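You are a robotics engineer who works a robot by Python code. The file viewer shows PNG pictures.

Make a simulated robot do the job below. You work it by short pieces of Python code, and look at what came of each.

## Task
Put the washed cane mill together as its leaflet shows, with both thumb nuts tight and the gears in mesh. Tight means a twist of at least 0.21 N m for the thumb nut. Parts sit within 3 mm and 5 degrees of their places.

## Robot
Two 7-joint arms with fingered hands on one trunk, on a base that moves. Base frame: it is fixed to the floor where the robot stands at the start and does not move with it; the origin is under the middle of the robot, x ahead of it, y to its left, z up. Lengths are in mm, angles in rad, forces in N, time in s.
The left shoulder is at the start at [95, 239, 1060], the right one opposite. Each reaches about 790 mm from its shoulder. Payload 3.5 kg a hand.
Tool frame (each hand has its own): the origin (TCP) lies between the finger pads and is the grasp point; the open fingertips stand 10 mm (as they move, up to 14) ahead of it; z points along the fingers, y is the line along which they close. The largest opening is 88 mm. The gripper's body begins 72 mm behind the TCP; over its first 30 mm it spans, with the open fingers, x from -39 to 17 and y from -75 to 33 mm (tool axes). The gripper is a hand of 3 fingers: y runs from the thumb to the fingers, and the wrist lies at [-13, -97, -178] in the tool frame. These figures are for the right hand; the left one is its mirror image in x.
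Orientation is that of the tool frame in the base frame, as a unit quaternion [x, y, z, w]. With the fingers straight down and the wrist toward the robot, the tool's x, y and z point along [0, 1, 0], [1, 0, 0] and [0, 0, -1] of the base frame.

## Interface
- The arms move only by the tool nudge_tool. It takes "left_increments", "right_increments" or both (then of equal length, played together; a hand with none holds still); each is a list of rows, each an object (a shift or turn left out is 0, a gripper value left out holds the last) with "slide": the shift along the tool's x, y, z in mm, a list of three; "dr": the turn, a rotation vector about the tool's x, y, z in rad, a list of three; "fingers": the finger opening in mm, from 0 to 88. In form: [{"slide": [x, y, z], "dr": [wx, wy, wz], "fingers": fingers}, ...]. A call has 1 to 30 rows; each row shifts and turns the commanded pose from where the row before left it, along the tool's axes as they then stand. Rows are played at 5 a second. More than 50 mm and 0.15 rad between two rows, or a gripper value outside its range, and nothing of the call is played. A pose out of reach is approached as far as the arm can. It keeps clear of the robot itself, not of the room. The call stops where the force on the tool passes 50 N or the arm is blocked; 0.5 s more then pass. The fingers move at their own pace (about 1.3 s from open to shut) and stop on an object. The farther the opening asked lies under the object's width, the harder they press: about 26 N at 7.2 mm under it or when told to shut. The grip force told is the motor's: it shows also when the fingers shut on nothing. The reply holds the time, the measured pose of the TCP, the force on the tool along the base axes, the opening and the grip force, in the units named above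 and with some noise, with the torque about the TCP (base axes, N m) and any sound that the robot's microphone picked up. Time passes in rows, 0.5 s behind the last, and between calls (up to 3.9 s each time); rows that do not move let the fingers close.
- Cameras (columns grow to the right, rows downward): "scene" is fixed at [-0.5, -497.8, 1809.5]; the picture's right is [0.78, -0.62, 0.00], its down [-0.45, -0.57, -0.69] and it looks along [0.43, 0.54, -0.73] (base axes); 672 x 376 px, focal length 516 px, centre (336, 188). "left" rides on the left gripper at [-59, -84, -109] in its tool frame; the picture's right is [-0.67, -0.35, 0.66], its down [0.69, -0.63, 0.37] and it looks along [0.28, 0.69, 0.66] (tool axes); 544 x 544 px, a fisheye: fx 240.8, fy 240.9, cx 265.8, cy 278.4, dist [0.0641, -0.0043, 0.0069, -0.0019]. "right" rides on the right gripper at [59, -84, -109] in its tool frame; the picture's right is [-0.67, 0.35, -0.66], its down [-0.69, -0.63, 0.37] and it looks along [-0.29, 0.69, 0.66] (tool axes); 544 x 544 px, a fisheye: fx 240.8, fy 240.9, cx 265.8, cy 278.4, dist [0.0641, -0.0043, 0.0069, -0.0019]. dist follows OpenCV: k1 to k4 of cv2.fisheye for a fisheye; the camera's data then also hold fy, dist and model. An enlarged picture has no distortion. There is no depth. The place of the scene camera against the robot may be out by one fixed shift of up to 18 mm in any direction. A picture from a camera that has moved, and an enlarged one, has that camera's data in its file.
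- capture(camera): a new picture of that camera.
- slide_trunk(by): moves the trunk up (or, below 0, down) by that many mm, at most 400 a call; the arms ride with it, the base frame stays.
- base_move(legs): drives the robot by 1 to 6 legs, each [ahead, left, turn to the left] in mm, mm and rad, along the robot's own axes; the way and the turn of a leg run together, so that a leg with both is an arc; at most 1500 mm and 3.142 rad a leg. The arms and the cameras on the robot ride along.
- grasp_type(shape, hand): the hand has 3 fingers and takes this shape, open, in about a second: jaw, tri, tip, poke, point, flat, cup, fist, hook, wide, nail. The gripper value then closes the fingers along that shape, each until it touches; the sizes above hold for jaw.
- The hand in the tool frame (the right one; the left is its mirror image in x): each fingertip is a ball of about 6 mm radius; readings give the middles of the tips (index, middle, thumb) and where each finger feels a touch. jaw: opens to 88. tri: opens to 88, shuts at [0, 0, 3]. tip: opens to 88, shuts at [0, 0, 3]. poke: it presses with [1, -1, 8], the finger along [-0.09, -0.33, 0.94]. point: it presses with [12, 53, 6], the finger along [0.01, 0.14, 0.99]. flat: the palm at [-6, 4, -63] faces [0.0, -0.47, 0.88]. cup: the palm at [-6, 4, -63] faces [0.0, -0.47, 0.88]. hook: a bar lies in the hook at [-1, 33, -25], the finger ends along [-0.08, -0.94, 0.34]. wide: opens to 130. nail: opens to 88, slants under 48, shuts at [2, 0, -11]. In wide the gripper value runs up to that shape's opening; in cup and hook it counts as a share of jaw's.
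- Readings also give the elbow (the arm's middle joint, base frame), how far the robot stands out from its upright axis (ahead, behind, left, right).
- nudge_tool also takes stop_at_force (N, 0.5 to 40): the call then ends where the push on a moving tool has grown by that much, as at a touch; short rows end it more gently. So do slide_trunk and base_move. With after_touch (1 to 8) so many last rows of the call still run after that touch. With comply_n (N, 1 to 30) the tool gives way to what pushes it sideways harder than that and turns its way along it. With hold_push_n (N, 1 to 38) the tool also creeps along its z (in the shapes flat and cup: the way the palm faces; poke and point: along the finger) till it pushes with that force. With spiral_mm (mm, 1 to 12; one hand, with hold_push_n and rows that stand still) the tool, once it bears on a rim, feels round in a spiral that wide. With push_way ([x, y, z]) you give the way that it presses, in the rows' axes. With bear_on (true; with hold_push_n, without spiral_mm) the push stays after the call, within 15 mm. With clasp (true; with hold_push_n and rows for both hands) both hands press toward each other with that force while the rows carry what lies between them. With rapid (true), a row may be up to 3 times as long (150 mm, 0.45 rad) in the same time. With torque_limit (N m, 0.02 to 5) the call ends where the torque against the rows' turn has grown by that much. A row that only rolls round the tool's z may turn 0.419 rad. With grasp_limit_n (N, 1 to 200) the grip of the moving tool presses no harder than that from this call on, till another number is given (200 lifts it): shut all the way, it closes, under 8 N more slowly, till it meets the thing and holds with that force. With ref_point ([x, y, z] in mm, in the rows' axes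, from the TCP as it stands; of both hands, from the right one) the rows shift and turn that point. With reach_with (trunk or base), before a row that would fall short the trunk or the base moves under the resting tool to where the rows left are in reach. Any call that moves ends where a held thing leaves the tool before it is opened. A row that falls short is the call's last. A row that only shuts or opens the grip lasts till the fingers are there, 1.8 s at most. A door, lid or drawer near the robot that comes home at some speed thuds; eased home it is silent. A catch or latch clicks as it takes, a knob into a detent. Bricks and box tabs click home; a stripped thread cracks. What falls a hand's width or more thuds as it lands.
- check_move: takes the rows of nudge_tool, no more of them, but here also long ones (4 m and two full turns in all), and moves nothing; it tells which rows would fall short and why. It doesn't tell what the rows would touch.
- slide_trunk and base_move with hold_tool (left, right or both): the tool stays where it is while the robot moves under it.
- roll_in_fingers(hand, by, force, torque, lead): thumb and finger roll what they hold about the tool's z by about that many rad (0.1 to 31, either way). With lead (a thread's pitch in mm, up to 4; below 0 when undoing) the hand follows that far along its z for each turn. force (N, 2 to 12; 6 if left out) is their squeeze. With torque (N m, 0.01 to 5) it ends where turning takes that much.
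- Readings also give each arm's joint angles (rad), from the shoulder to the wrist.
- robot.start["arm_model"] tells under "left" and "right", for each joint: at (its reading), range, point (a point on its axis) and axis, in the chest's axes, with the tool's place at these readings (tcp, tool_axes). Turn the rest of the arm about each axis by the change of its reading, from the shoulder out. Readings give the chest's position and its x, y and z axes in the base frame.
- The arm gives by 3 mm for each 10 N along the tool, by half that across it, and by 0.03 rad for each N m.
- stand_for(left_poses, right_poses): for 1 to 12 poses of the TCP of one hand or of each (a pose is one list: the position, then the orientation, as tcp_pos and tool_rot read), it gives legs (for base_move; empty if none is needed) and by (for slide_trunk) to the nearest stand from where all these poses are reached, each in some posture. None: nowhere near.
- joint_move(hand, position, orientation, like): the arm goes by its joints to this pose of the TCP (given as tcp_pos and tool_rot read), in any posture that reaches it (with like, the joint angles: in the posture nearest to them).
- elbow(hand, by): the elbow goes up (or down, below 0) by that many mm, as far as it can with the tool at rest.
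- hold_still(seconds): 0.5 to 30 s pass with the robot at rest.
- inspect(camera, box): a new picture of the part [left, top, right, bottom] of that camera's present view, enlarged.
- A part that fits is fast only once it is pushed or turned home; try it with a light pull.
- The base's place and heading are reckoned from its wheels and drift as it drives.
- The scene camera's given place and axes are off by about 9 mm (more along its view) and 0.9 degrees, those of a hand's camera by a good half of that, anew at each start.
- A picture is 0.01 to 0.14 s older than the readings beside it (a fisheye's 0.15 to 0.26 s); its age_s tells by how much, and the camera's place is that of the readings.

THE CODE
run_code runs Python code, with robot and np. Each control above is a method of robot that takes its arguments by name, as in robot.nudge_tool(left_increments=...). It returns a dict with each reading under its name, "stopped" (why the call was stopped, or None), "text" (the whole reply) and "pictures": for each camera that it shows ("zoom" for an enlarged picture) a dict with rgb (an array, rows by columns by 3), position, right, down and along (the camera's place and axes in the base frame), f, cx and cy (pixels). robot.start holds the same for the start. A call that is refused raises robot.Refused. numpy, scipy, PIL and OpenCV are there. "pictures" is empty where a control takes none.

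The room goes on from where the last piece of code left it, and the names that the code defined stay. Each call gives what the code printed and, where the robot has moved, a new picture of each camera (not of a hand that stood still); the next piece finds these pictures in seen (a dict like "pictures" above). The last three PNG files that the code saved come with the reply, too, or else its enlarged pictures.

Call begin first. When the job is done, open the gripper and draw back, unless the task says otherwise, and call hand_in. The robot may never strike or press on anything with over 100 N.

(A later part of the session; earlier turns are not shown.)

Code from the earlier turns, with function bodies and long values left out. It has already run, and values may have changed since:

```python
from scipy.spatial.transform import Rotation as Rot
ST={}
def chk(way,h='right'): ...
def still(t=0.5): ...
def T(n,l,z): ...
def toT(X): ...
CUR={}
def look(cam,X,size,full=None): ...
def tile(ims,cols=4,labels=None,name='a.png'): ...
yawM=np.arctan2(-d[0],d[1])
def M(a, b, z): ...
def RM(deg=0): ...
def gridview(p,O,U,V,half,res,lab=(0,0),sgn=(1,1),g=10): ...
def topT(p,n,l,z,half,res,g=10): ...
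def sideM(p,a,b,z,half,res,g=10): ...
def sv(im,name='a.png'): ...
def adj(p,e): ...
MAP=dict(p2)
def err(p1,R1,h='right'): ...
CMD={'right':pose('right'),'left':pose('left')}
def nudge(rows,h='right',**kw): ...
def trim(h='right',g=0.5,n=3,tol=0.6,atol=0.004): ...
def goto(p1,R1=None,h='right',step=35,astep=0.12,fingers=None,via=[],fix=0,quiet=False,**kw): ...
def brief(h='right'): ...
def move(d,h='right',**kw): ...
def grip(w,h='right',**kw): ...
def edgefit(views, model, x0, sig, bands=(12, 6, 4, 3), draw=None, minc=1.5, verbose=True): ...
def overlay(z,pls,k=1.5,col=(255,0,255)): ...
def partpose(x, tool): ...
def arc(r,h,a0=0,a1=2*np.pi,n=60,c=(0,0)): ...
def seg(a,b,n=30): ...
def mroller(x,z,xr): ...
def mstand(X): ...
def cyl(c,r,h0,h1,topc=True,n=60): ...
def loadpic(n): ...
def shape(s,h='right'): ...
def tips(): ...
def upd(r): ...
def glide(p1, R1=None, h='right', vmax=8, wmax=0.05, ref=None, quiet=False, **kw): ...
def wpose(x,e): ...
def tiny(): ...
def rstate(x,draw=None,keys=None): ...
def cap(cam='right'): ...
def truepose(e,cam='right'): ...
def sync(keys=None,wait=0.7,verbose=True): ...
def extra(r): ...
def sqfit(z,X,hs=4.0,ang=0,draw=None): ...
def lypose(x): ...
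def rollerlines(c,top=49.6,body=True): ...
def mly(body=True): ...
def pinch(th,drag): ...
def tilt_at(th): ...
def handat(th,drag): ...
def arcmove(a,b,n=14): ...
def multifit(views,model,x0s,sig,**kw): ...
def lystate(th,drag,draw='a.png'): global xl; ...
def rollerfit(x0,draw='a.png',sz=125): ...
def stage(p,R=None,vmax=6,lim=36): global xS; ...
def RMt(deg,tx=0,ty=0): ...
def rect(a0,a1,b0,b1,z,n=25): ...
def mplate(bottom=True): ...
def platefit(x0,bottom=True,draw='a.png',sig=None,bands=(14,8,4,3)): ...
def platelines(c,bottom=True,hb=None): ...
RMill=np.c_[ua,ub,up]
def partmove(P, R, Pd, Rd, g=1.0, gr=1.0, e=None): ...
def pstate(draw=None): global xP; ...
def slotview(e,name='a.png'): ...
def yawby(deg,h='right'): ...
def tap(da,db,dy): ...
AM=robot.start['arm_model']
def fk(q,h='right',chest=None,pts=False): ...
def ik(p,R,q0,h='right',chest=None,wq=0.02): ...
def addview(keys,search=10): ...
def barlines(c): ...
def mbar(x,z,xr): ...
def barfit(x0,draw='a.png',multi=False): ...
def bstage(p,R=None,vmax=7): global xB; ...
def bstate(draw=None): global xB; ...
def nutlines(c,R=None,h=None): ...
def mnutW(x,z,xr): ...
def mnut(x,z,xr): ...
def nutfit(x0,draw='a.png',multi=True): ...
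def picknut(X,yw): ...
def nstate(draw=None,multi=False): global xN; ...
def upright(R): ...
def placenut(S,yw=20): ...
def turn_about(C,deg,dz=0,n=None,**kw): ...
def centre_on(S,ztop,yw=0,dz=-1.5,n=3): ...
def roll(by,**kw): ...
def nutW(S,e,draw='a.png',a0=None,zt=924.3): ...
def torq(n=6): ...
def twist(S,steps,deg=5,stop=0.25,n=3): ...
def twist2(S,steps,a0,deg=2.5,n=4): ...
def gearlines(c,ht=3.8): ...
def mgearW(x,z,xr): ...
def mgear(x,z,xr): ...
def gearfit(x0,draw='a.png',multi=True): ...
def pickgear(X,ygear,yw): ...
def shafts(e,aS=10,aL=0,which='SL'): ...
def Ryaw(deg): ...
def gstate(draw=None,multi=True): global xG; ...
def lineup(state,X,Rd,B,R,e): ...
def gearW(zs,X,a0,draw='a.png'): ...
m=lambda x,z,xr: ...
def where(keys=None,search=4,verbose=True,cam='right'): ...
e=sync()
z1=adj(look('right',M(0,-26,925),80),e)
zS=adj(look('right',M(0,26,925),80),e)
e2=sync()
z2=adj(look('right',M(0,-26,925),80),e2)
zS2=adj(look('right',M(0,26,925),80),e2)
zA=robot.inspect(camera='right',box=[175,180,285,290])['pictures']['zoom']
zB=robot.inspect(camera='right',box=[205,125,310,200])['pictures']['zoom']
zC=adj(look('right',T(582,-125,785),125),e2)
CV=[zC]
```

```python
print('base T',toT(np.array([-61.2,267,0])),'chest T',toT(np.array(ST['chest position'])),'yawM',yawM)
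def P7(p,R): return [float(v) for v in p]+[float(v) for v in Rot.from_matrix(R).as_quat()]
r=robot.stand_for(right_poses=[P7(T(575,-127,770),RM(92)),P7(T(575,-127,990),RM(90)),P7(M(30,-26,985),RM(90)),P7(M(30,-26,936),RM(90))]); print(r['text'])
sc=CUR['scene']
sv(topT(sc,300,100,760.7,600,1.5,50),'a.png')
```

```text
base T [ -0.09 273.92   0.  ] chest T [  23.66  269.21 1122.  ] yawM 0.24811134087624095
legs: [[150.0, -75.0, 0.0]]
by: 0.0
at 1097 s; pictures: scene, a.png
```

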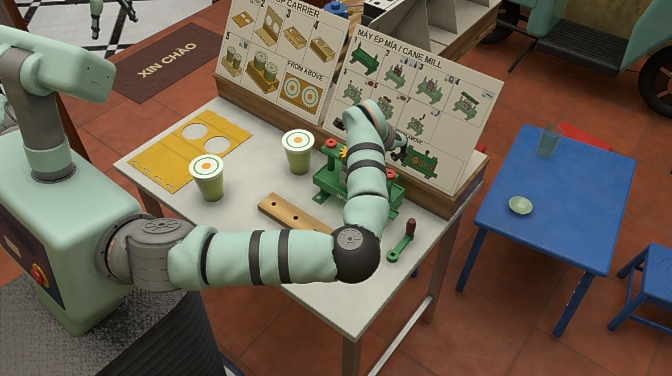

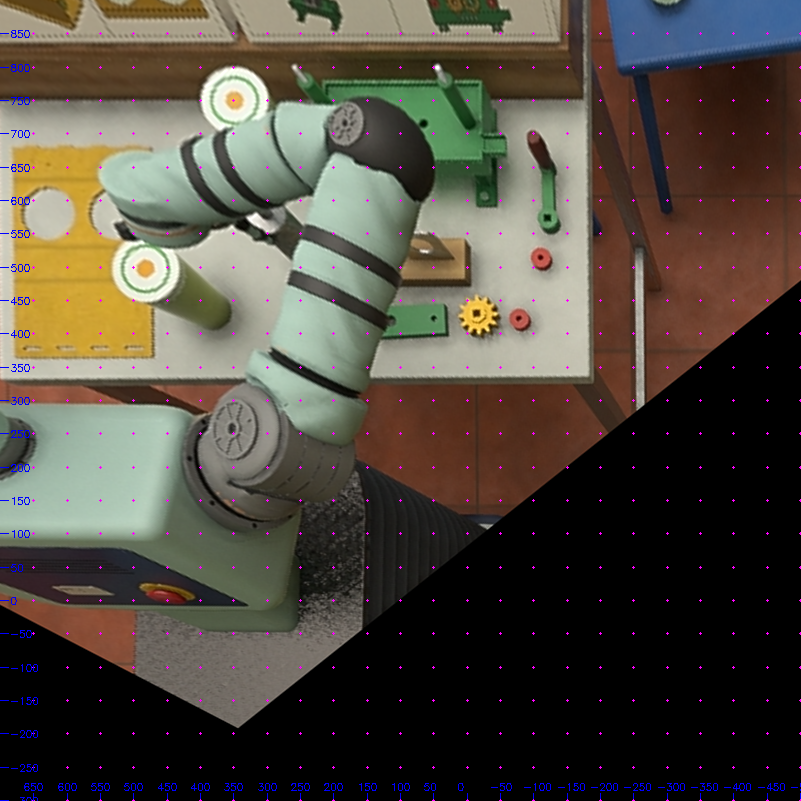

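```python
q0=np.array(ST['right_joint angles']); print(q0, np.round(AM['right']['range'],2))
_,_,P=fk(q0,pts=True); print(np.round([toT(p) for p in P]))
for nm,p in (('pick',T(575,-127,770)),('up',T(575,-127,980)),('over',M(28,-26,980)),('seat',M(28,-26,938))):
  for yaw,ty in((90,0),(90,10),(90,-10),(90,20),(90,-20)):
    q,er,mg=ik(p,RMt(yaw,0,ty),q0); _,_,P=fk(q,pts=True)
    print(nm,yaw,ty,np.round(q,2),'err %.1f margin %.2f'%(er,mg),'sh-wr %.0f'%np.linalg.norm(P[5]-P[1]),np.round(toT(P[5])))
```

```text
[ 1.36  1.34 -0.99  1.71  1.57 -1.51  1.41] [[-1.15  2.97]
 [-0.4   2.57]
 [-2.57  2.57]
 [ 0.03  2.51]
 [-2.86  2.86]
 [-2.86  2.86]
 [-3.    3.  ]]
[[  60.   95. 1116.]
 [  83.   33. 1128.]
 [ 129.  -44. 1134.]
 [ 263. -209. 1151.]
 [ 351. -174. 1162.]
 [ 501.  -51. 1180.]
 [ 533.  -59. 1136.]]
pick 90 0 [ 1.23  0.76 -1.11  0.2   2.74 -1.86 -1.47] err 4.3 margin 0.12 sh-wr 590 [ 585. -221.  950.]
pick 90 10 [ 1.26  0.75 -1.24  0.2   2.83 -1.92 -1.33] err 23.7 margin 0.03 sh-wr 590 [ 592. -210.  954.]
pick 90 -10 [ 0.9   0.79 -0.2   0.7   2.04 -1.86 -1.31] err 0.0 margin 0.66 sh-wr 571 [ 559. -224.  947.]
pick 90 20 [ 1.28  0.74 -1.28  0.2   2.85 -2.   -1.19] err 43.9 margin 0.01 sh-wr 590 [ 597. -200.  956.]
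pick 90 -20 [ 0.78  0.95 -0.44  0.95  2.22 -1.5  -1.5 ] err 0.0 margin 0.64 sh-wr 549 [ 528. -225.  941.]
up 90 0 [ 1.27  0.99 -0.41  0.72  2.59 -2.43 -0.61] err 0.0 margin 0.27 sh-wr 570 [ 590. -224. 1158.]
up 90 10 [ 1.56  0.86 -0.77  0.19  2.81 -2.62 -0.66] err 4.2 margin 0.06 sh-wr 590 [ 615. -221. 1154.]
up 90 -10 [ 1.09  1.04 -0.24  0.99  2.45 -2.24 -0.72] err 0.0 margin 0.41 sh-wr 544 [ 559. -224. 1157.]
up 90 20 [ 1.55  0.83 -0.66  0.19  2.85 -2.84 -0.37] err 24.0 margin 0.01 sh-wr 590 [ 620. -211. 1150.]
up 90 -20 [ 0.94  1.09 -0.17  1.19  2.36 -1.99 -0.89] err 0.0 margin 0.51 sh-wr 519 [ 528. -225. 1151.]
over 90 0 [ 1.69  0.62 -1.24  0.2   2.84 -1.98 -0.97] err 12.2 margin 0.03 sh-wr 590 [ 665.  -65. 1158.]
over 90 10 [ 1.69  0.61 -1.22  0.2   2.86 -2.07 -0.83] err 33.8 margin 0.00 sh-wr 590 [ 665.  -62. 1157.]
over 90 -10 [ 1.43  0.61 -0.22  0.61  1.98 -2.08 -0.8 ] err 0.0 margin 0.57 sh-wr 578 [ 651.  -68. 1157.]
over 90 20 [ 1.68  0.61 -1.14  0.2   2.85 -2.18 -0.67] err 55.3 margin 0.01 sh-wr 590 [ 666.  -60. 1153.]
over 90 -20 [ 1.31  0.81 -0.52  0.95  2.14 -1.71 -0.91] err 0.0 margin 0.73 sh-wr 548 [ 620.  -69. 1151.]
seat 90 0 [ 1.63  0.6  -1.26  0.2   2.82 -1.9  -1.06] err 12.0 margin 0.04 sh-wr 590 [ 665.  -65. 1117.]
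seat 90 10 [ 1.63  0.59 -1.27  0.2   2.86 -1.99 -0.92] err 33.7 margin 0.00 sh-wr 590 [ 666.  -61. 1117.]
seat 90 -10 [ 1.36  0.59 -0.21  0.61  1.92 -2.   -0.89] err 0.0 margin 0.57 sh-wr 577 [ 651.  -68. 1115.]
seat 90 20 [ 1.62  0.59 -1.19  0.2   2.84 -2.08 -0.76] err 55.3 margin 0.02 sh-wr 590 [ 666.  -59. 1115.]
seat 90 -20 [ 1.25  0.79 -0.54  0.95  2.1  -1.63 -0.99] err 0.0 margin 0.76 sh-wr 548 [ 620.  -69. 1109.]
at 1097 s; pictures: none, as the robot has not moved
```

```python
r=chk([(T(560,-130,960),RMt(20,0,0)),(T(560,-135,900),RMt(50,0,-8)),(T(570,-127,860),RMt(90,0,-15))])
if 'every row' in r['text']:
    goto(T(560,-130,960),RMt(20,0,0),step=20,astep=0.08)
    e=sync(); CV.append(adj(look('right',T(582,-125,785),125),e))
    goto(T(560,-135,900),RMt(50,0,-8),step=20,astep=0.08)
    e=sync(); CV.append(adj(look('right',T(582,-125,785),125),e))
    tile([z['rgb'] for z in CV[1:]],2)
```

```text
every row is in reach
right fingertips at the last pose, as now bent (base frame): [[574.0, 40.0, 857.0], [580.0, 0.0, 900.0], [592.0, -33.0, 858.0]]
R t 1098.7 T [ 561.05 -131.28  957.7 ] M [ -81.64 -183.91] yawM 20.2 tilt [1. 2.] F [-0.5, -0.8, 0.1] Tq [-0.01, 0.01, 0.03] w 58.9 gf 0.1 | stop: None
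  sync n=5 T [ 560.36 -129.43  958.7 ] true-cmd [ 0.36  0.57 -1.3 ] [ 3.21 -1.35  0.3 ]
R t 1101.3 T [ 557.22 -136.36  899.1 ] M [ -85.58 -188.9 ] yawM 50.2 tilt [128. -60.] F [0.1, -0.2, 0.1] Tq [-0.01, -0.01, -0.01] w 58.9 gf 0.0 | stop: None
  sync n=6 T [ 556.62 -134.38  899.01] true-cmd [-3.38  0.62 -0.99] [2.44 0.34 5.59]
at 1102 s; pictures: scene, right, a.png
```

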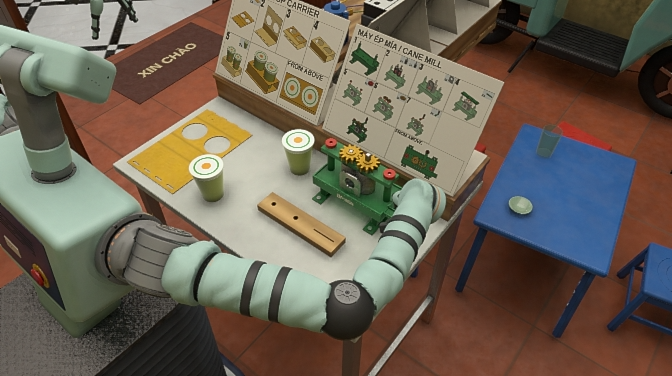

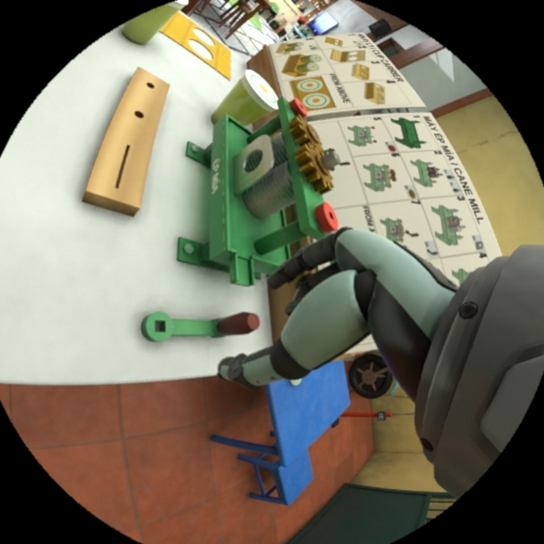

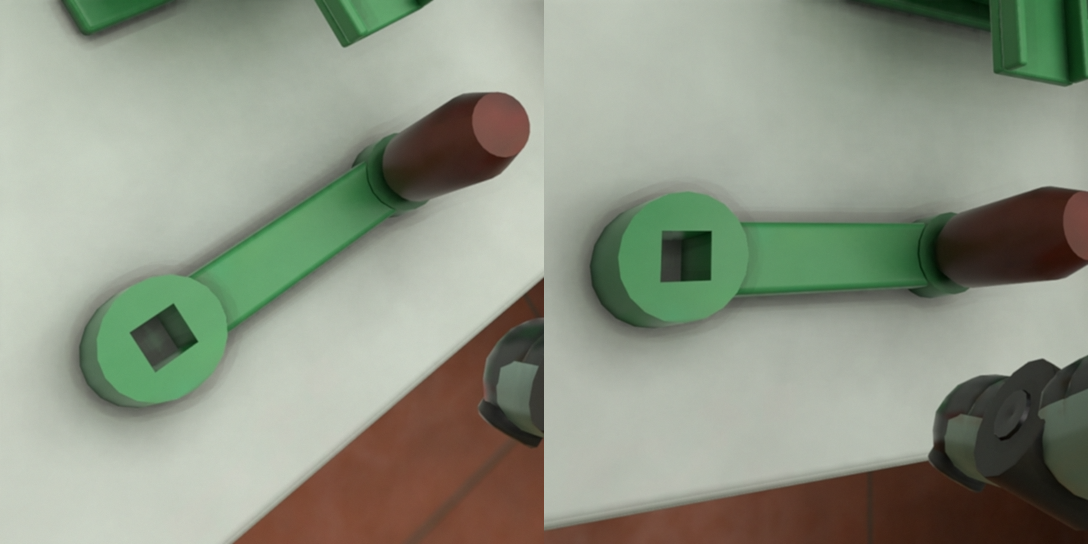

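```python
goto(T(565,-135,870),RMt(90,0,-15),step=15,astep=0.08)
e=sync(); CV.append(adj(look('right',T(582,-125,785),135),e))
zz=adj(look('right',T(575,-125,770),70),e)
tile([CV[-1]['rgb'],zz['rgb']],2)
print(toT(CV[-1]['position']))
```

```text
R t 1104.1 T [ 567.58 -136.37  872.4 ] M [ -75.23 -189.15] yawM 89.5 tilt [251.  56.] F [0.8, 0.7, -0.4] Tq [-0.05, -0.03, 0.03] w 58.9 gf 0.1 | stop: None
  sync n=2 T [ 565.42 -134.75  872.15] true-cmd [0.42 0.25 2.15] [-5.65 -1.04 -7.99]
[ 482.   -223.58  965.84]
at 1105 s; pictures: scene, right, a.png
```

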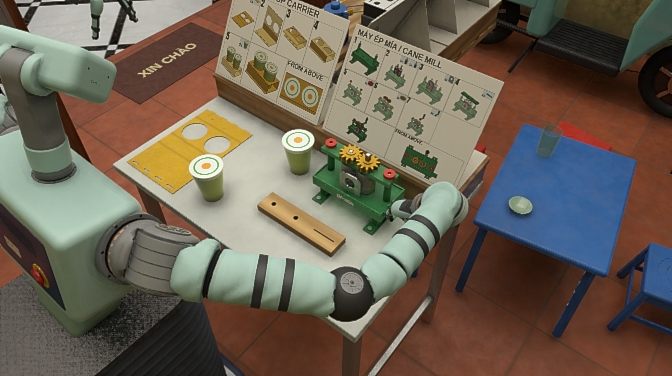

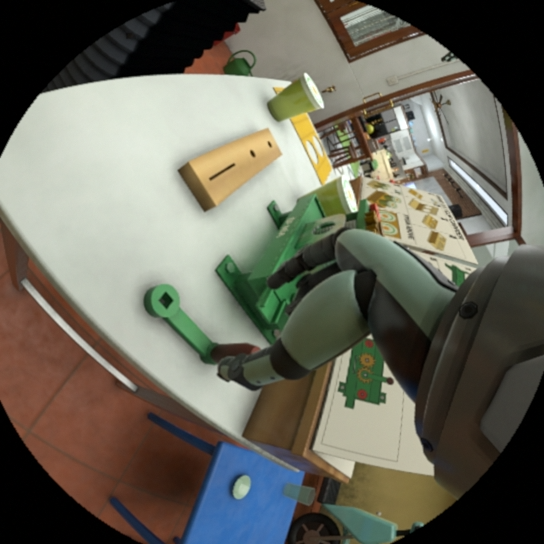

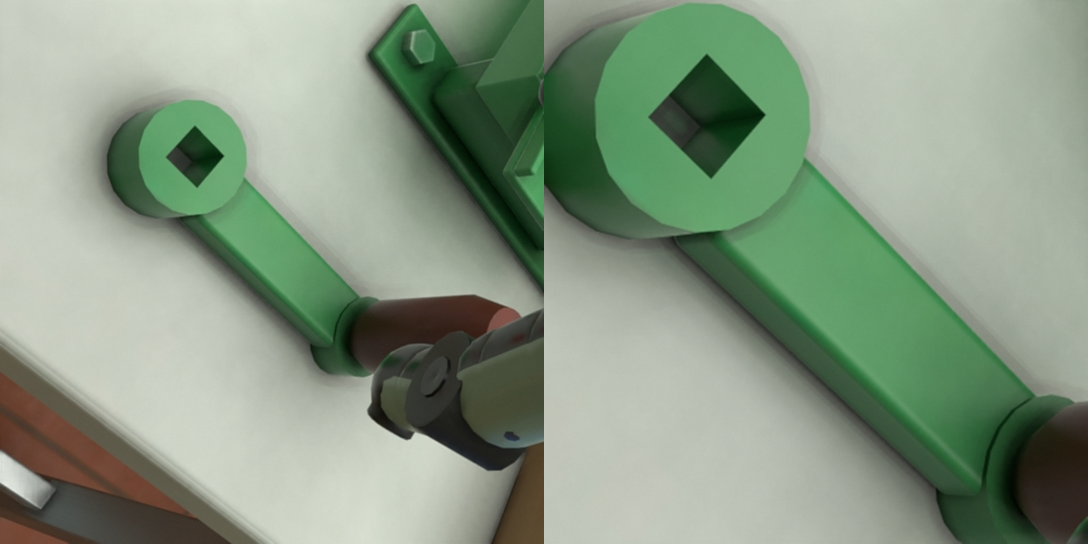

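```python
ims=[topT(z,585,-125,775.5,(28,62),0.2,10) for z in CV]
tile(ims,4,name='a.png')
nT=T(1,0,0)-T(0,0,0)
sv(gridview(CV[-1],T(585,-133.5,785),nT,[0,0,-1],(62,40),0.14,(585,785),(1,-1),5),'b.png')
```

```text
at 1105 s; pictures: a.png, b.png
```

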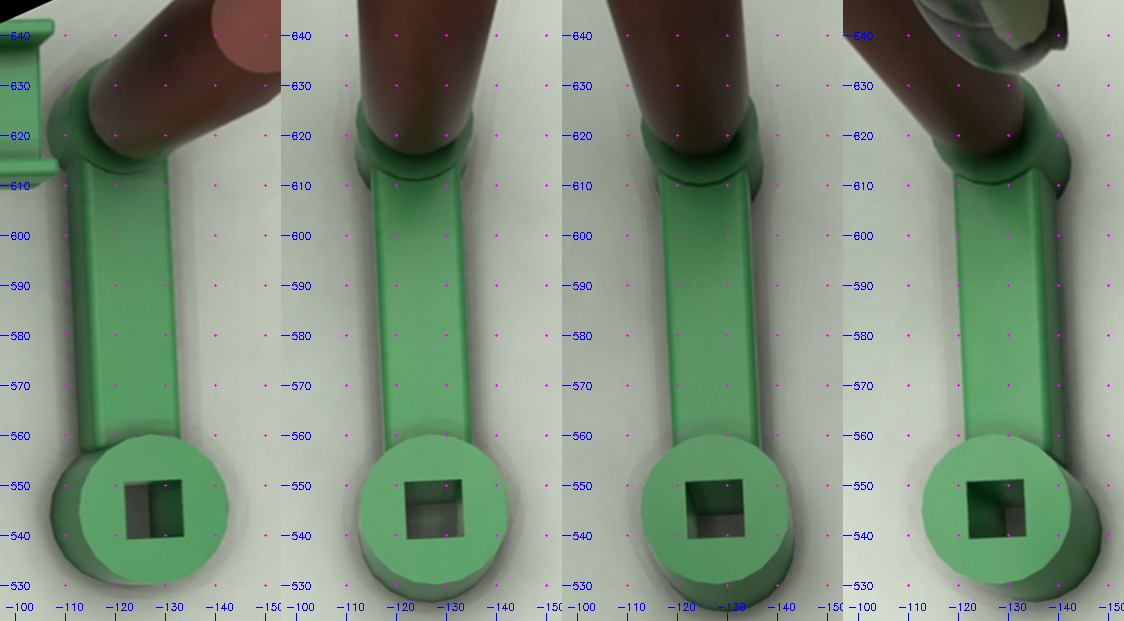

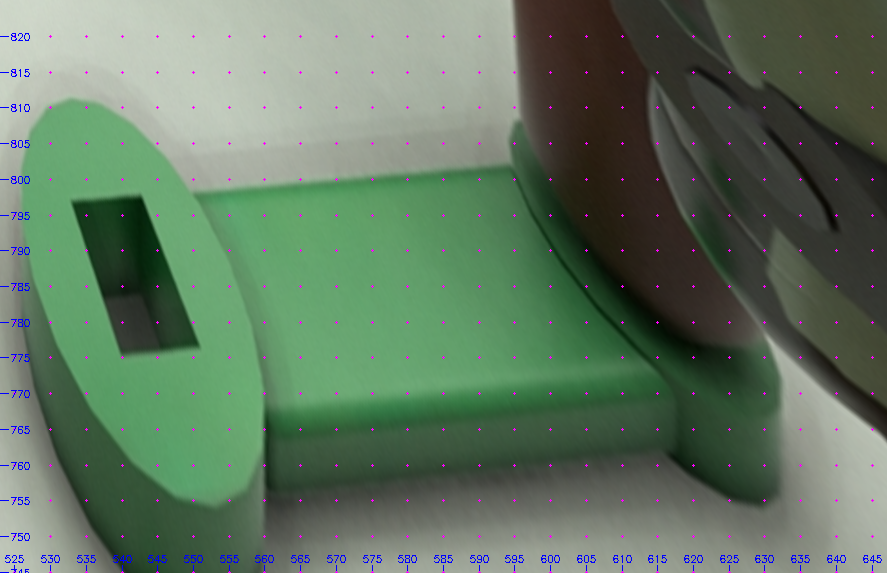

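```python
move([0,0,25],step=10)
r=upd(robot.slide_trunk(by=-70,hold_tool='right')); brief()
print('chest T',toT(np.array(ST['chest position'])),ST['chest axes'])
q0=np.array(ST['right_joint angles']); print(q0)
e=sync()
for nm,p in (('pick',T(580,-127,770)),('up',T(580,-127,975)),('over',M(35,-26,975)),('seat',M(35,-26,938))):
  for yaw,ty in((90,0),(90,-4)):
    q,er,mg=ik(p,RMt(yaw,0,ty),q0); _,_,P=fk(q,pts=True)
    print(nm,yaw,ty,np.round(q,2),'err %.1f margin %.2f'%(er,mg),'sh-wr %.0f'%np.linalg.norm(P[5]-P[1]),np.round(toT(P[5])),np.round(toT(P[1])))
tiny()
```

```text
R t 1105.8 T [ 567.44 -136.54  898.  ] M [ -75.37 -189.32] yawM 90.0 tilt [253.  56.] F [0.7, 0.0, -0.4] Tq [0.03, -0.03, -0.01] w 58.9 gf 0.0 | stop: None
R t 1107.6 T [ 567.44 -135.21  898.6 ] M [ -75.34 -187.98] yawM 90.0 tilt [250.  59.] F [0.2, -0.2, 0.2] Tq [0.01, 0.01, -0.01] w 58.9 gf 0.2 | stop: None
chest T [  53.29  269.61 1045.6 ] [[0.9366, 0.2183, -0.274], [-0.2268, 0.9739, 0.0005], [0.267, 0.0617, 0.9617]]
[ 1.07  1.45 -0.59  1.31  2.66 -1.7  -1.06]
  sync n=3 T [ 565.22 -135.47  898.13] true-cmd [-0.2  -0.72  0.98] [-0.17  0.74  8.55]
pick 90 0 [ 1.03  0.93 -0.21  0.87  2.31 -2.2  -0.85] err 0.0 margin 0.56 sh-wr 556 [ 595. -224.  948.] [ 109.   31. 1040.]
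pick 90 -4 [ 0.96  0.93 -0.16  0.97  2.27 -2.13 -0.89] err 0.0 margin 0.60 sh-wr 546 [ 583. -224.  948.] [ 108.   31. 1039.]
up 90 0 [ 1.43  1.15 -0.45  0.88  2.86 -2.58 -0.34] err 0.0 margin 0.00 sh-wr 556 [ 595. -224. 1153.] [ 113.   33. 1046.]
up 90 -4 [ 1.38  1.21 -0.48  0.97  2.79 -2.39 -0.49] err 0.0 margin 0.07 sh-wr 546 [ 583. -224. 1153.] [ 113.   33. 1045.]
over 90 0 [ 1.87  0.66 -0.69  0.19  2.48 -2.29 -0.7 ] err 1.1 margin 0.16 sh-wr 590 [ 687.  -67. 1153.] [ 115.   36. 1054.]
over 90 -4 [ 1.69  0.71 -0.33  0.56  2.26 -2.32 -0.52] err 0.0 margin 0.52 sh-wr 580 [ 677.  -68. 1153.] [ 115.   35. 1051.]
seat 90 0 [ 1.7   0.64 -0.26  0.4   2.15 -2.33 -0.6 ] err 0.0 margin 0.37 sh-wr 587 [ 689.  -67. 1116.] [ 115.   35. 1051.]
seat 90 -4 [ 1.59  0.7  -0.32  0.64  2.22 -2.25 -0.56] err 0.0 margin 0.61 sh-wr 575 [ 677.  -68. 1116.] [ 114.   34. 1049.]
at 1108 s; pictures: scene, right, left, a.png
```

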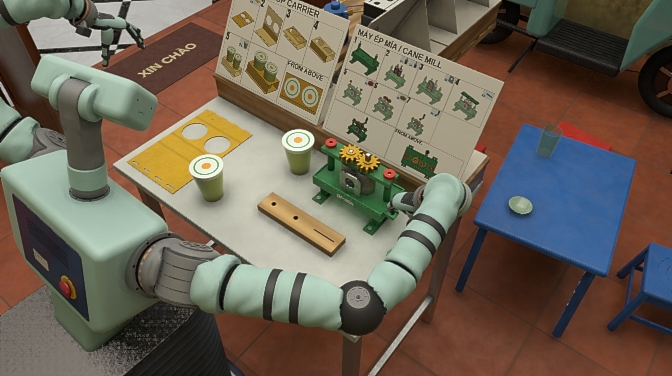

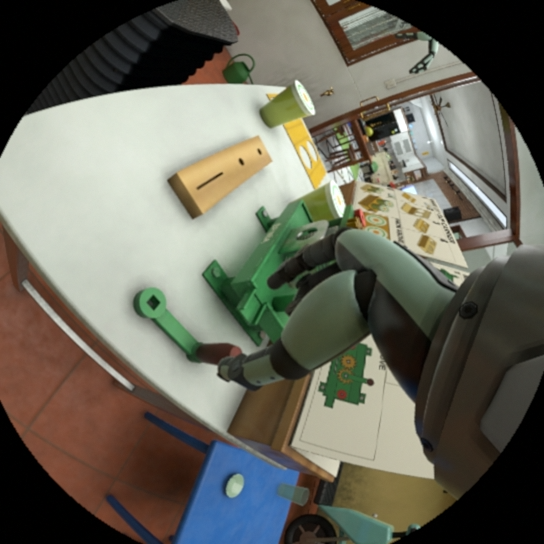

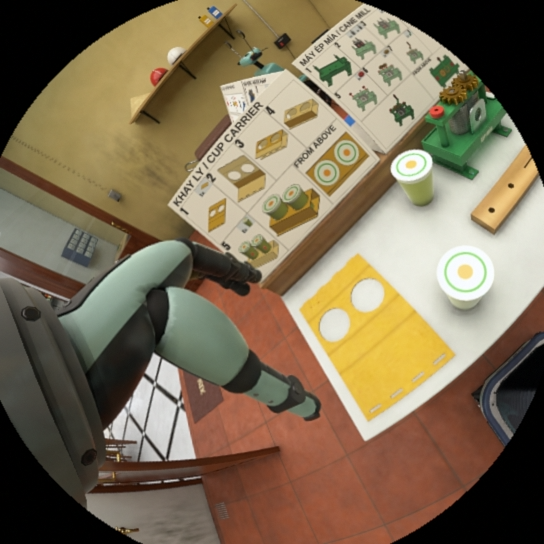

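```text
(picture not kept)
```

```python
r=chk([(T(575,-127,850),RMt(90,0,-5)),(T(578,-126,770),RMt(91,0,-5)),(T(578,-126,850),RMt(91,0,-5)),(T(590,-110,965),RMt(90,0,-5)),(M(33,-26,968),RMt(90,0,-5)),(M(33,-26,938),RMt(90,0,-5))])
zz=adj(look('right',T(590,-70,790),200),e)
tile([topT(zz,590,-85,z,(60,70),0.25,10) for z in (765,800,815)],3,name='a.png')
sv(zz['rgb'],'b.png')
```

```text
every row is in reach
right fingertips at the last pose, as now bent (base frame): [[641.0, 214.0, 935.0], [654.0, 176.0, 979.0], [658.0, 141.0, 936.0]]
at 1108 s; pictures: scene, a.png, b.png
```

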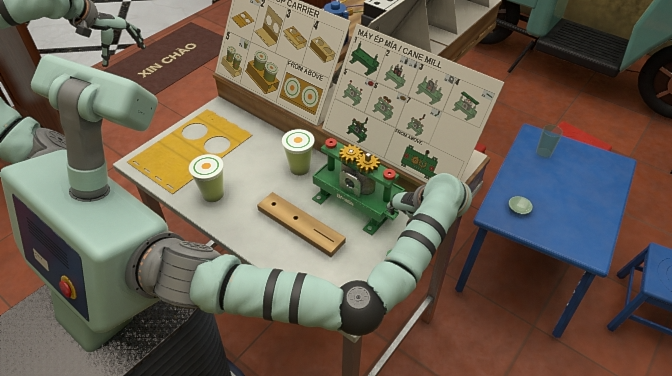

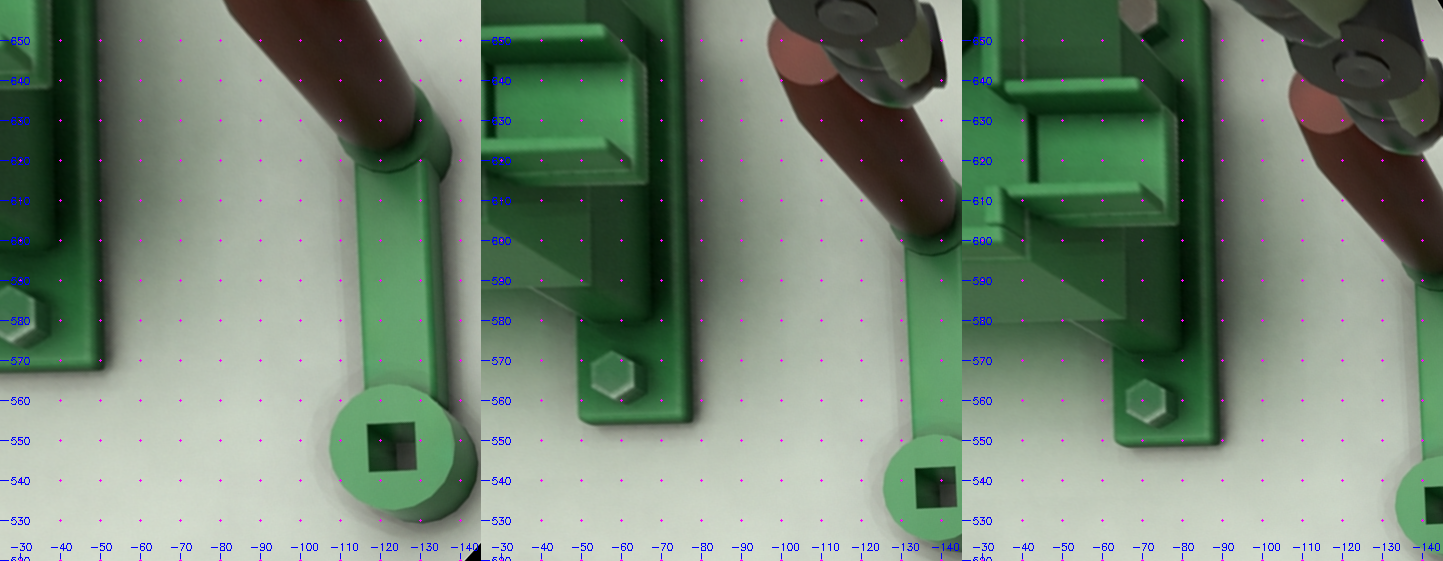

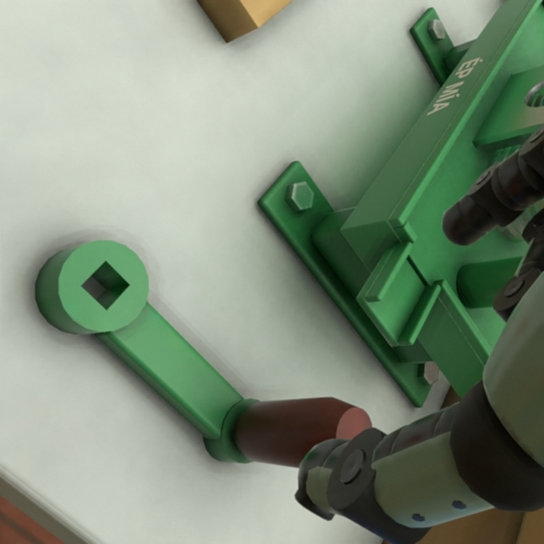

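```python
def cranklines(P,R,cam,rh=14.9,hs=5.8,hh=15.0,arm=True):
    c=R.T@(cam-P); a=np.arctan2(c[1],c[0]); d=np.hypot(c[0],c[1])
    L=[arc(rh,0,0,2*np.pi,70)]
    for k in range(4):
        Q=Rot.from_rotvec([0,0,k*np.pi/2]).as_matrix(); L.append(seg([hs,-hs+.8,0],[hs,hs-.8,0],16)@Q.T)
    return L
def mcrW(x,z,xr):
    P=T(*x[:3]); R=RMill@Rot.from_rotvec([0,0,np.radians(x[3])]).as_matrix()
    return [P+p@R.T for p in cranklines(P,R,z['position'],x[4],x[5])]
xc=multifit(CV,mcrW,[[545.3,-127.6,775.5,d,14.8,5.8] for d in(0,3)],[1,1,1,4,.5,.3],bands=(8,4,3))
Pc=T(*xc[:3]); Rc=RMill@Rot.from_rotvec([0,0,np.radians(xc[3])]).as_matrix()
# handle top
def mh(x,z,xr): return [Pc+arc(x[3],x[2],c=(x[0],x[1]))@Rc.T]
xh=multifit(CV[:2],mh,[[a,0,h,6.5] for a in(78,80,82) for h in(42,46,50,54,58)],[3,1,5,1],bands=(12,6,3))
def mb(x,z,xr):
    c=Rc.T@(z['position']-Pc); a=np.arctan2(c[1],c[0]); return [Pc+arc(xc[4],x[0],a-.8,a+.8,30)@Rc.T]
xb=multifit(CV[1:],mb,[[-14],[-15],[-16]],[2],bands=(6,3))
tile([overlay(z,mcrW(xc,z,xc)+mh(xh,z,xh)+mb(xb,z,xb),1.0) for z in CV],2)
```

```text
fit [ 545.2  -127.59  775.66    1.46   14.89    5.75] sd [0.02 0.02 0.05 0.34 0.02 0.02] inl 532/536
fit [80.21 -0.27 51.74  8.92] sd [0.1  0.07 0.17 0.03] inl 112/120
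fit [-16.02] sd [0.09] inl 90/90
at 1108 s; pictures: a.png
```

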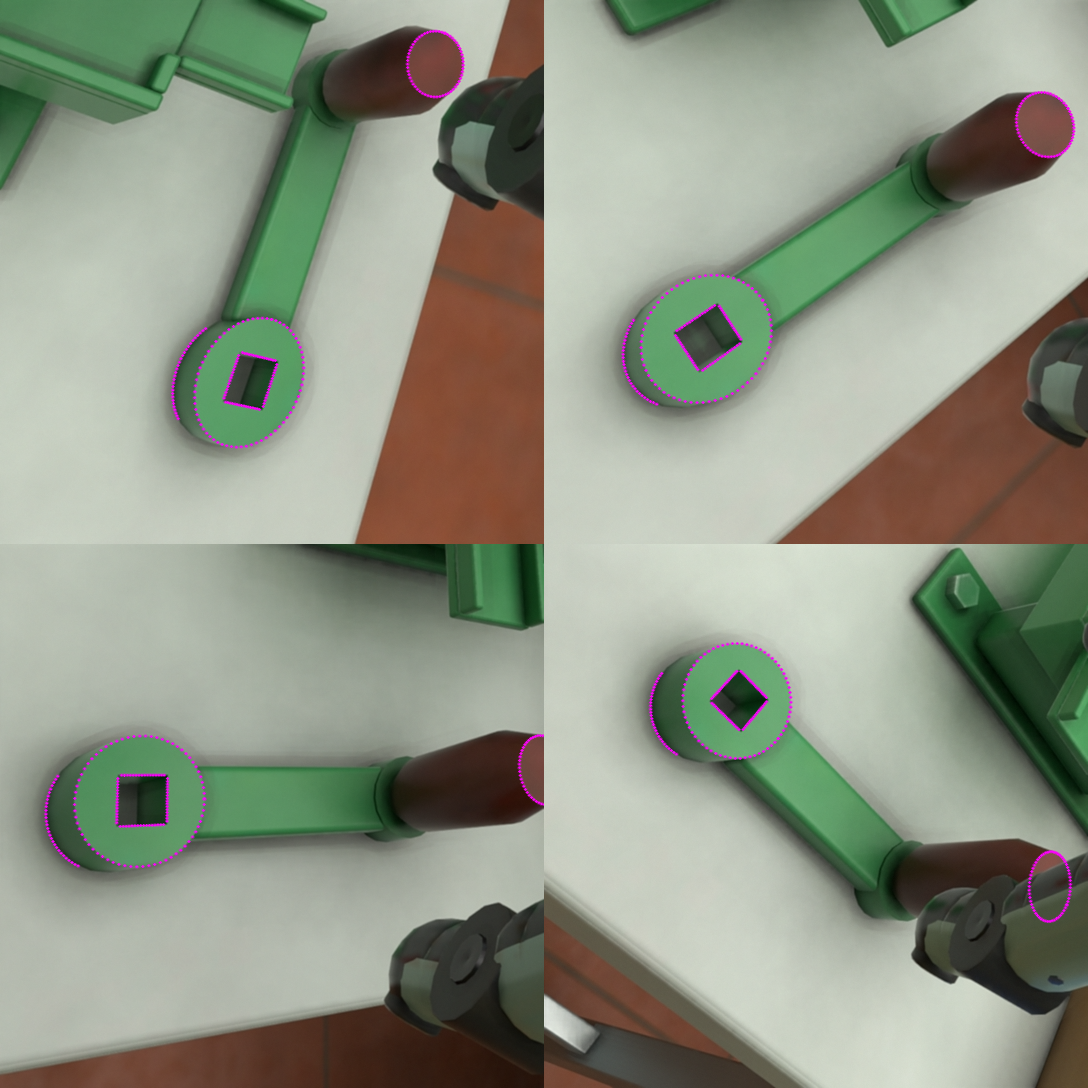

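```python
shape('tri'); grip(34)
GA=33; Gp=Pc+GA*Rc[:,0]; Rg=RMt(90+1.5,0,-5)
print(toT(Gp))
glide(np.r_[Gp[:2],845],Rg,vmax=8)
e=sync()
r=goto(np.r_[Gp[:2],795],Rg,step=3,stop_at_force=4)
e=sync()
def mcr(x,z,xr):
    P,R=partpose(x,z['tool']); return [P+p@R.T for p in cranklines(P,R,z['position'],14.89,5.75)]
z=adj(look('right',T(570,-127,775),100),e)
sv(z['rgb'],'a.png'); tips()
```

```text
R t 1110.9 T [ 567.04 -136.96  896.9 ] M [ -75.79 -189.73] yawM 90.0 tilt [250.  59.] F [0.5, 0.6, 1.2] Tq [-0.03, 0.01, -0.01] w 33.1 gf 0.1 | stop: None
[ 578.16 -125.99  775.66]
R t 1113.4 T [ 580.68 -127.57  844.5 ] M [ -61.93 -180.65] yawM 91.1 tilt [86. 24.] F [0.3, -0.3, 0.7] Tq [0.02, 0.02, -0.01] w 33.1 gf 0.1 | stop: None
  sync n=2 T [ 579.62 -126.48  844.63] true-cmd [ 1.46 -0.49 -0.37] [-1.26  1.25 -5.61]
R t 1117.8 T [ 580.12 -128.67  796.  ] M [ -62.52 -181.74] yawM 91.7 tilt [85. 24.] F [-1.0, 1.0, -0.1] Tq [-0.03, -0.02, 0.01] w 33.1 gf 0.1 | stop: None
  sync n=2 T [ 577.62 -127.    795.87] true-cmd [-0.54 -1.01  0.87] [-0.99  1.63  3.83]
   tips [[7.3, 23.6, 4.4], [-6.4, 22.3, 2.7], [0.0, -23.7, 3.0]] touch None mean [0.17, -0.23, -0.2]
at 1119 s; pictures: scene, right, a.png
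```

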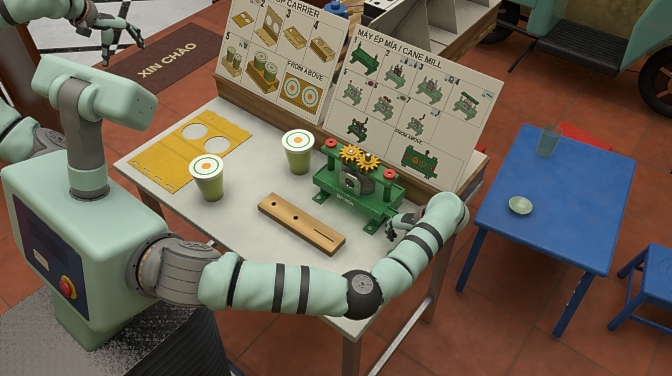

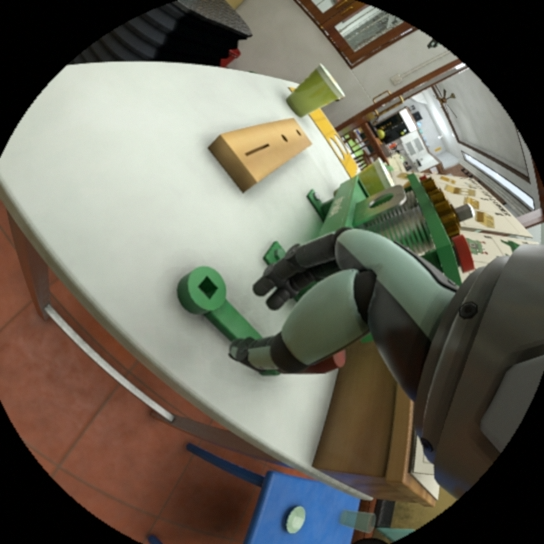

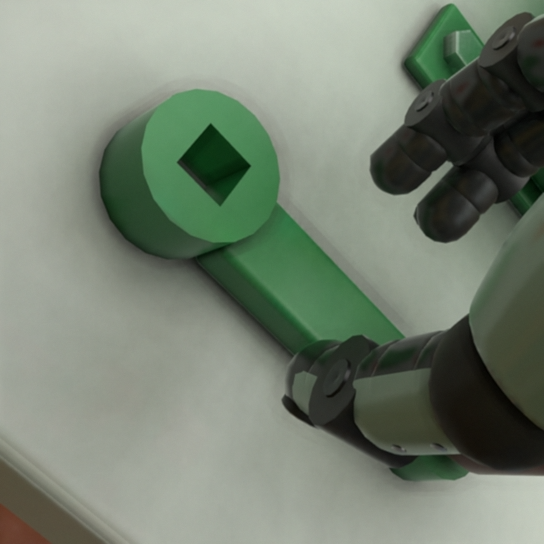

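```python
for w in (18,12,30):
    grip(w); still(0.5); tips()
tiny()
```

```text
R t 1120.0 T [ 580.12 -128.67  796.1 ] M [ -62.52 -181.74] yawM 91.7 tilt [86. 22.] F [0.3, -0.5, 0.1] Tq [0.02, 0.01, 0.01] w 15.4 gf 0.1 | stop: None
   tips [[7.2, 15.5, 2.8], [-7.6, 15.6, 2.3], [-0.2, -15.5, 2.9]] touch None mean [0.1, 0.07, 0.31]
R t 1121.6 T [ 580.12 -128.67  796.1 ] M [ -62.52 -181.74] yawM 91.7 tilt [86. 22.] F [-0.2, -0.2, -0.4] Tq [-0.02, 0.01, 0.0] w 11.6 gf 0.1 | stop: None
   tips [[7.9, 11.4, 4.0], [-6.9, 11.8, 2.9], [-0.1, -13.6, 1.5]] touch None mean [0.05, 0.28, -0.21]
R t 1122.9 T [ 580.12 -128.67  796.1 ] M [ -62.52 -181.74] yawM 91.7 tilt [86. 22.] F [-0.6, -0.6, 0.3] Tq [0.0, -0.01, 0.02] w 29.2 gf 0.0 | stop: None
   tips [[8.1, 20.9, 4.4], [-7.8, 21.4, 2.5], [0.1, -22.0, 1.8]] touch None mean [0.04, -0.09, 0.06]
at 1123 s; pictures: scene, right, a.png
```

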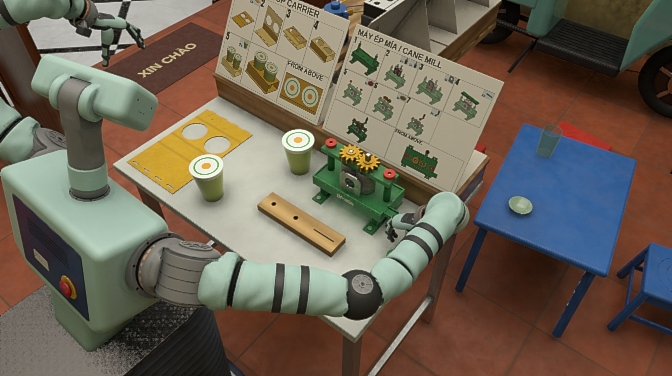

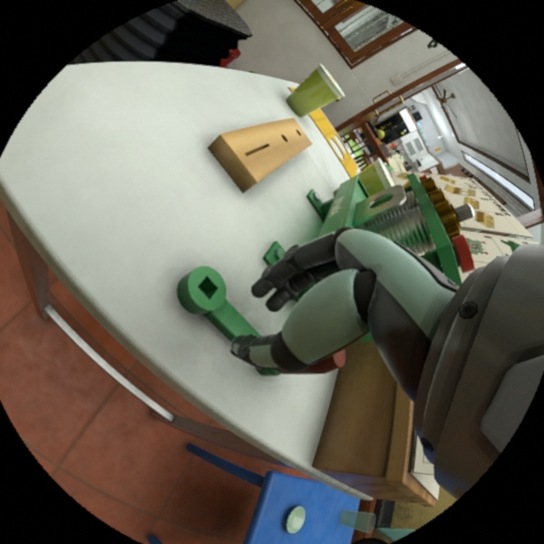

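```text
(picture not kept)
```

```python
e=sync(); Rg=RMt(91.5,0,-4)
glide(np.r_[Gp[:2],783],Rg,vmax=2); e=sync()
r=goto(np.r_[Gp[:2],764],Rg,step=1.0,stop_at_force=2.5)
e=sync(); tips()
z=adj(look('right',T(570,-127,770),90),e); sv(z['rgb'],'a.png')
print('TCP in crank frame',Rc.T@(CMD['right'][0]-Pc))
```

```text
sync n=1 T [ 577.63 -126.89  795.77] true-cmd [ 0.    0.11 -0.1 ] [-0.41 -0.26  0.8 ]
R t 1126.7 T [ 579.47 -126.57  782.4 ] M [ -63.12 -179.63] yawM 91.3 tilt [76. 18.] F [-0.5, -0.5, -0.2] Tq [-0.01, -0.03, 0.01] w 29.3 gf 0.0 | stop: None
  sync n=1 T [ 578.06 -124.72  783.26] true-cmd [-0.1   1.27  0.26] [-0.78 -9.6  -2.62]
   > stopped in row 14 (right hand): the force on the tool changed by as much as was asked; the commanded pose now lies on the row's line, as far along as the tool got
R t 1130.8 T [ 579.54 -126.69  771.9 ] M [ -63.04 -179.75] yawM 91.4 tilt [62. 19.] F [-0.3, -0.7, -0.8] Tq [0.03, -0.02, -0.05] w 29.5 gf 0.0 | stop: stopped in row 14 (right hand): the force on the tool changed by as much as was asked; the commanded pose now lies on the row's line, as far along as the tool got
  sync n=1 T [ 577.36 -126.97  771.54] true-cmd [-2.19 -0.27 -0.36] [-1.63 -2.34  0.08]
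   tips [[8.1, 20.9, 4.4], [-7.8, 21.4, 2.5], [0.1, -22.0, 1.8]] touch None mean [-0.15, -0.02, 0.1]
TCP in crank frame [32.15 -0.94 -4.12]
at 1131 s; pictures: scene, right, a.png
```

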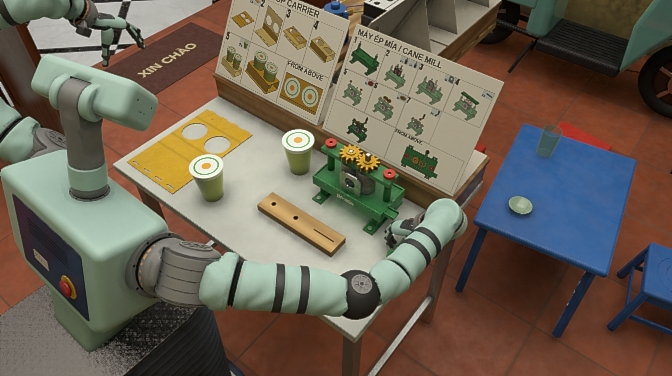

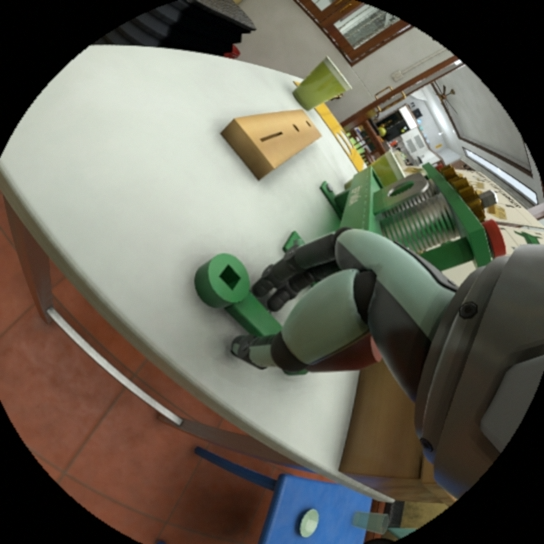

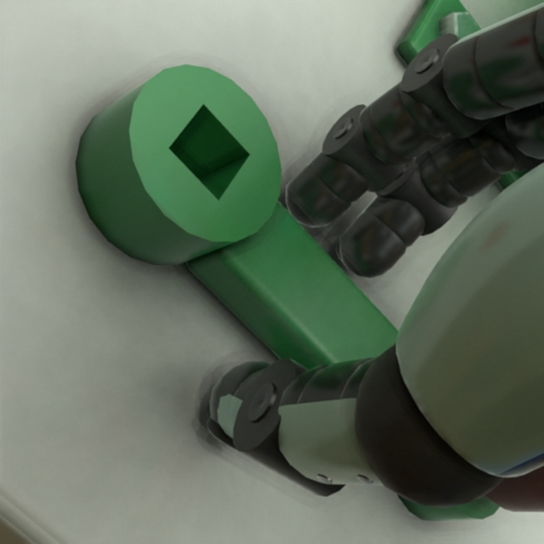

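```python
r=move([0,0,-1.5],step=0.5); still(0.6); tips(); print(ST['right_torque'])
tiny()
```

```text
R t 1132.3 T [ 579.19 -128.66  769.5 ] M [ -63.44 -181.71] yawM 91.4 tilt [62. 21.] F [-1.1, -0.5, 3.8] Tq [0.05, 0.09, 0.05] w 30.1 gf 0.1 | stop: None
   tips [[6.9, 20.2, 3.1], [-7.8, 21.4, 2.5], [0.1, -22.0, 1.8]] touch [[10.5, 21.4, 9.6], None, None] mean [-1.17, -0.4, 3.37]
[0.02, 0.07, 0.05]
at 1133 s; pictures: scene, a.png
```

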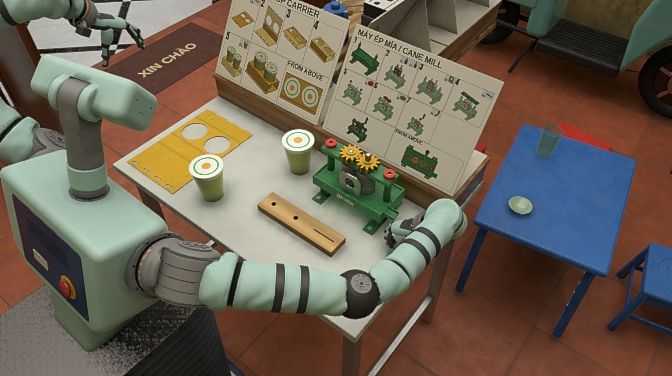

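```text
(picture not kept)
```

```python
F0=None
r=grip(0,grasp_limit_n=14); still(0.8); tips(); print(ST['right_torque'])
cap()
p,R=CUR['right']['tool']
def crankfit(x0,draw='a.png',multi=True):
    cap(); P,R=partpose(x0,CUR['right']['tool']); z=look('right',P+8*R[:,0]-5*R[:,2],66); x0=np.array(x0,float)
    st=[x0]+([x0+[a,b,0,0,0,0] for a in(-1.5,1.5) for b in(-1.5,1.5)]+[x0+[0,0,0,a,b,0] for a in(-4,4) for b in(-4,4)] if multi else [])
    x=multifit([z],mcr2,st,[3,3,3,6,8,5],bands=(14,8,4,3),minc=1.0)
    if draw: sv(overlay(z,mcr2(x,z,x),1.2),draw)
    return x
def mcr2(x,z,xr):
    P,R=partpose(x,z['tool']); Pr,Rr=partpose(xr,z['tool'])
    c=Rr.T@(z['position']-Pr); a=np.arctan2(c[1],c[0]); d=np.hypot(c[0],c[1]); h=np.arccos(14.89/d)
    L=cranklines(P,R,z['position'],14.89,5.75)+[arc(14.89,-16,a-1.1,a+1.0,36)]
    for s in(-1,1):
        q=14.89*np.array([np.cos(a+s*h),np.sin(a+s*h),0]); L.append(seg(q+[0,0,-3],q+[0,0,-13],10))
    return [P+p@R.T for p in L]
xK=np.r_[R.T@(Pc-p),0,4,-90]
P_,R_=partpose(xK,(p,R)); print(np.degrees(Rot.from_matrix(Rc.T@R_).as_rotvec()))
xK=crankfit(xK)
```

```text
R t 1133.6 T [ 578.56 -127.39  770.6 ] M [ -64.04 -180.43] yawM 91.4 tilt [62. 21.] F [-0.2, 1.4, 3.8] Tq [0.06, 0.07, -0.02] w 19.7 gf 0.1 | stop: None
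   tips [[7.9, 11.8, 3.6], [-7.0, 12.5, 2.5], [0.5, -14.5, 2.0]] touch [[8.8, 9.8, 5.5], [-7.5, 7.7, 2.6], [0.0, -9.9, 1.8]] mean [-0.45, 1.52, 4.25]
[0.07, 0.11, 0.03]
[ 0.1   0.28 -0.11]
fit [ 32.69  -3.28  -7.4    0.21   3.63 -89.21] sd [0.03 0.08 0.11 0.14 0.18 0.36] inl 181/190
at 1134 s; pictures: scene, right, a.png
```

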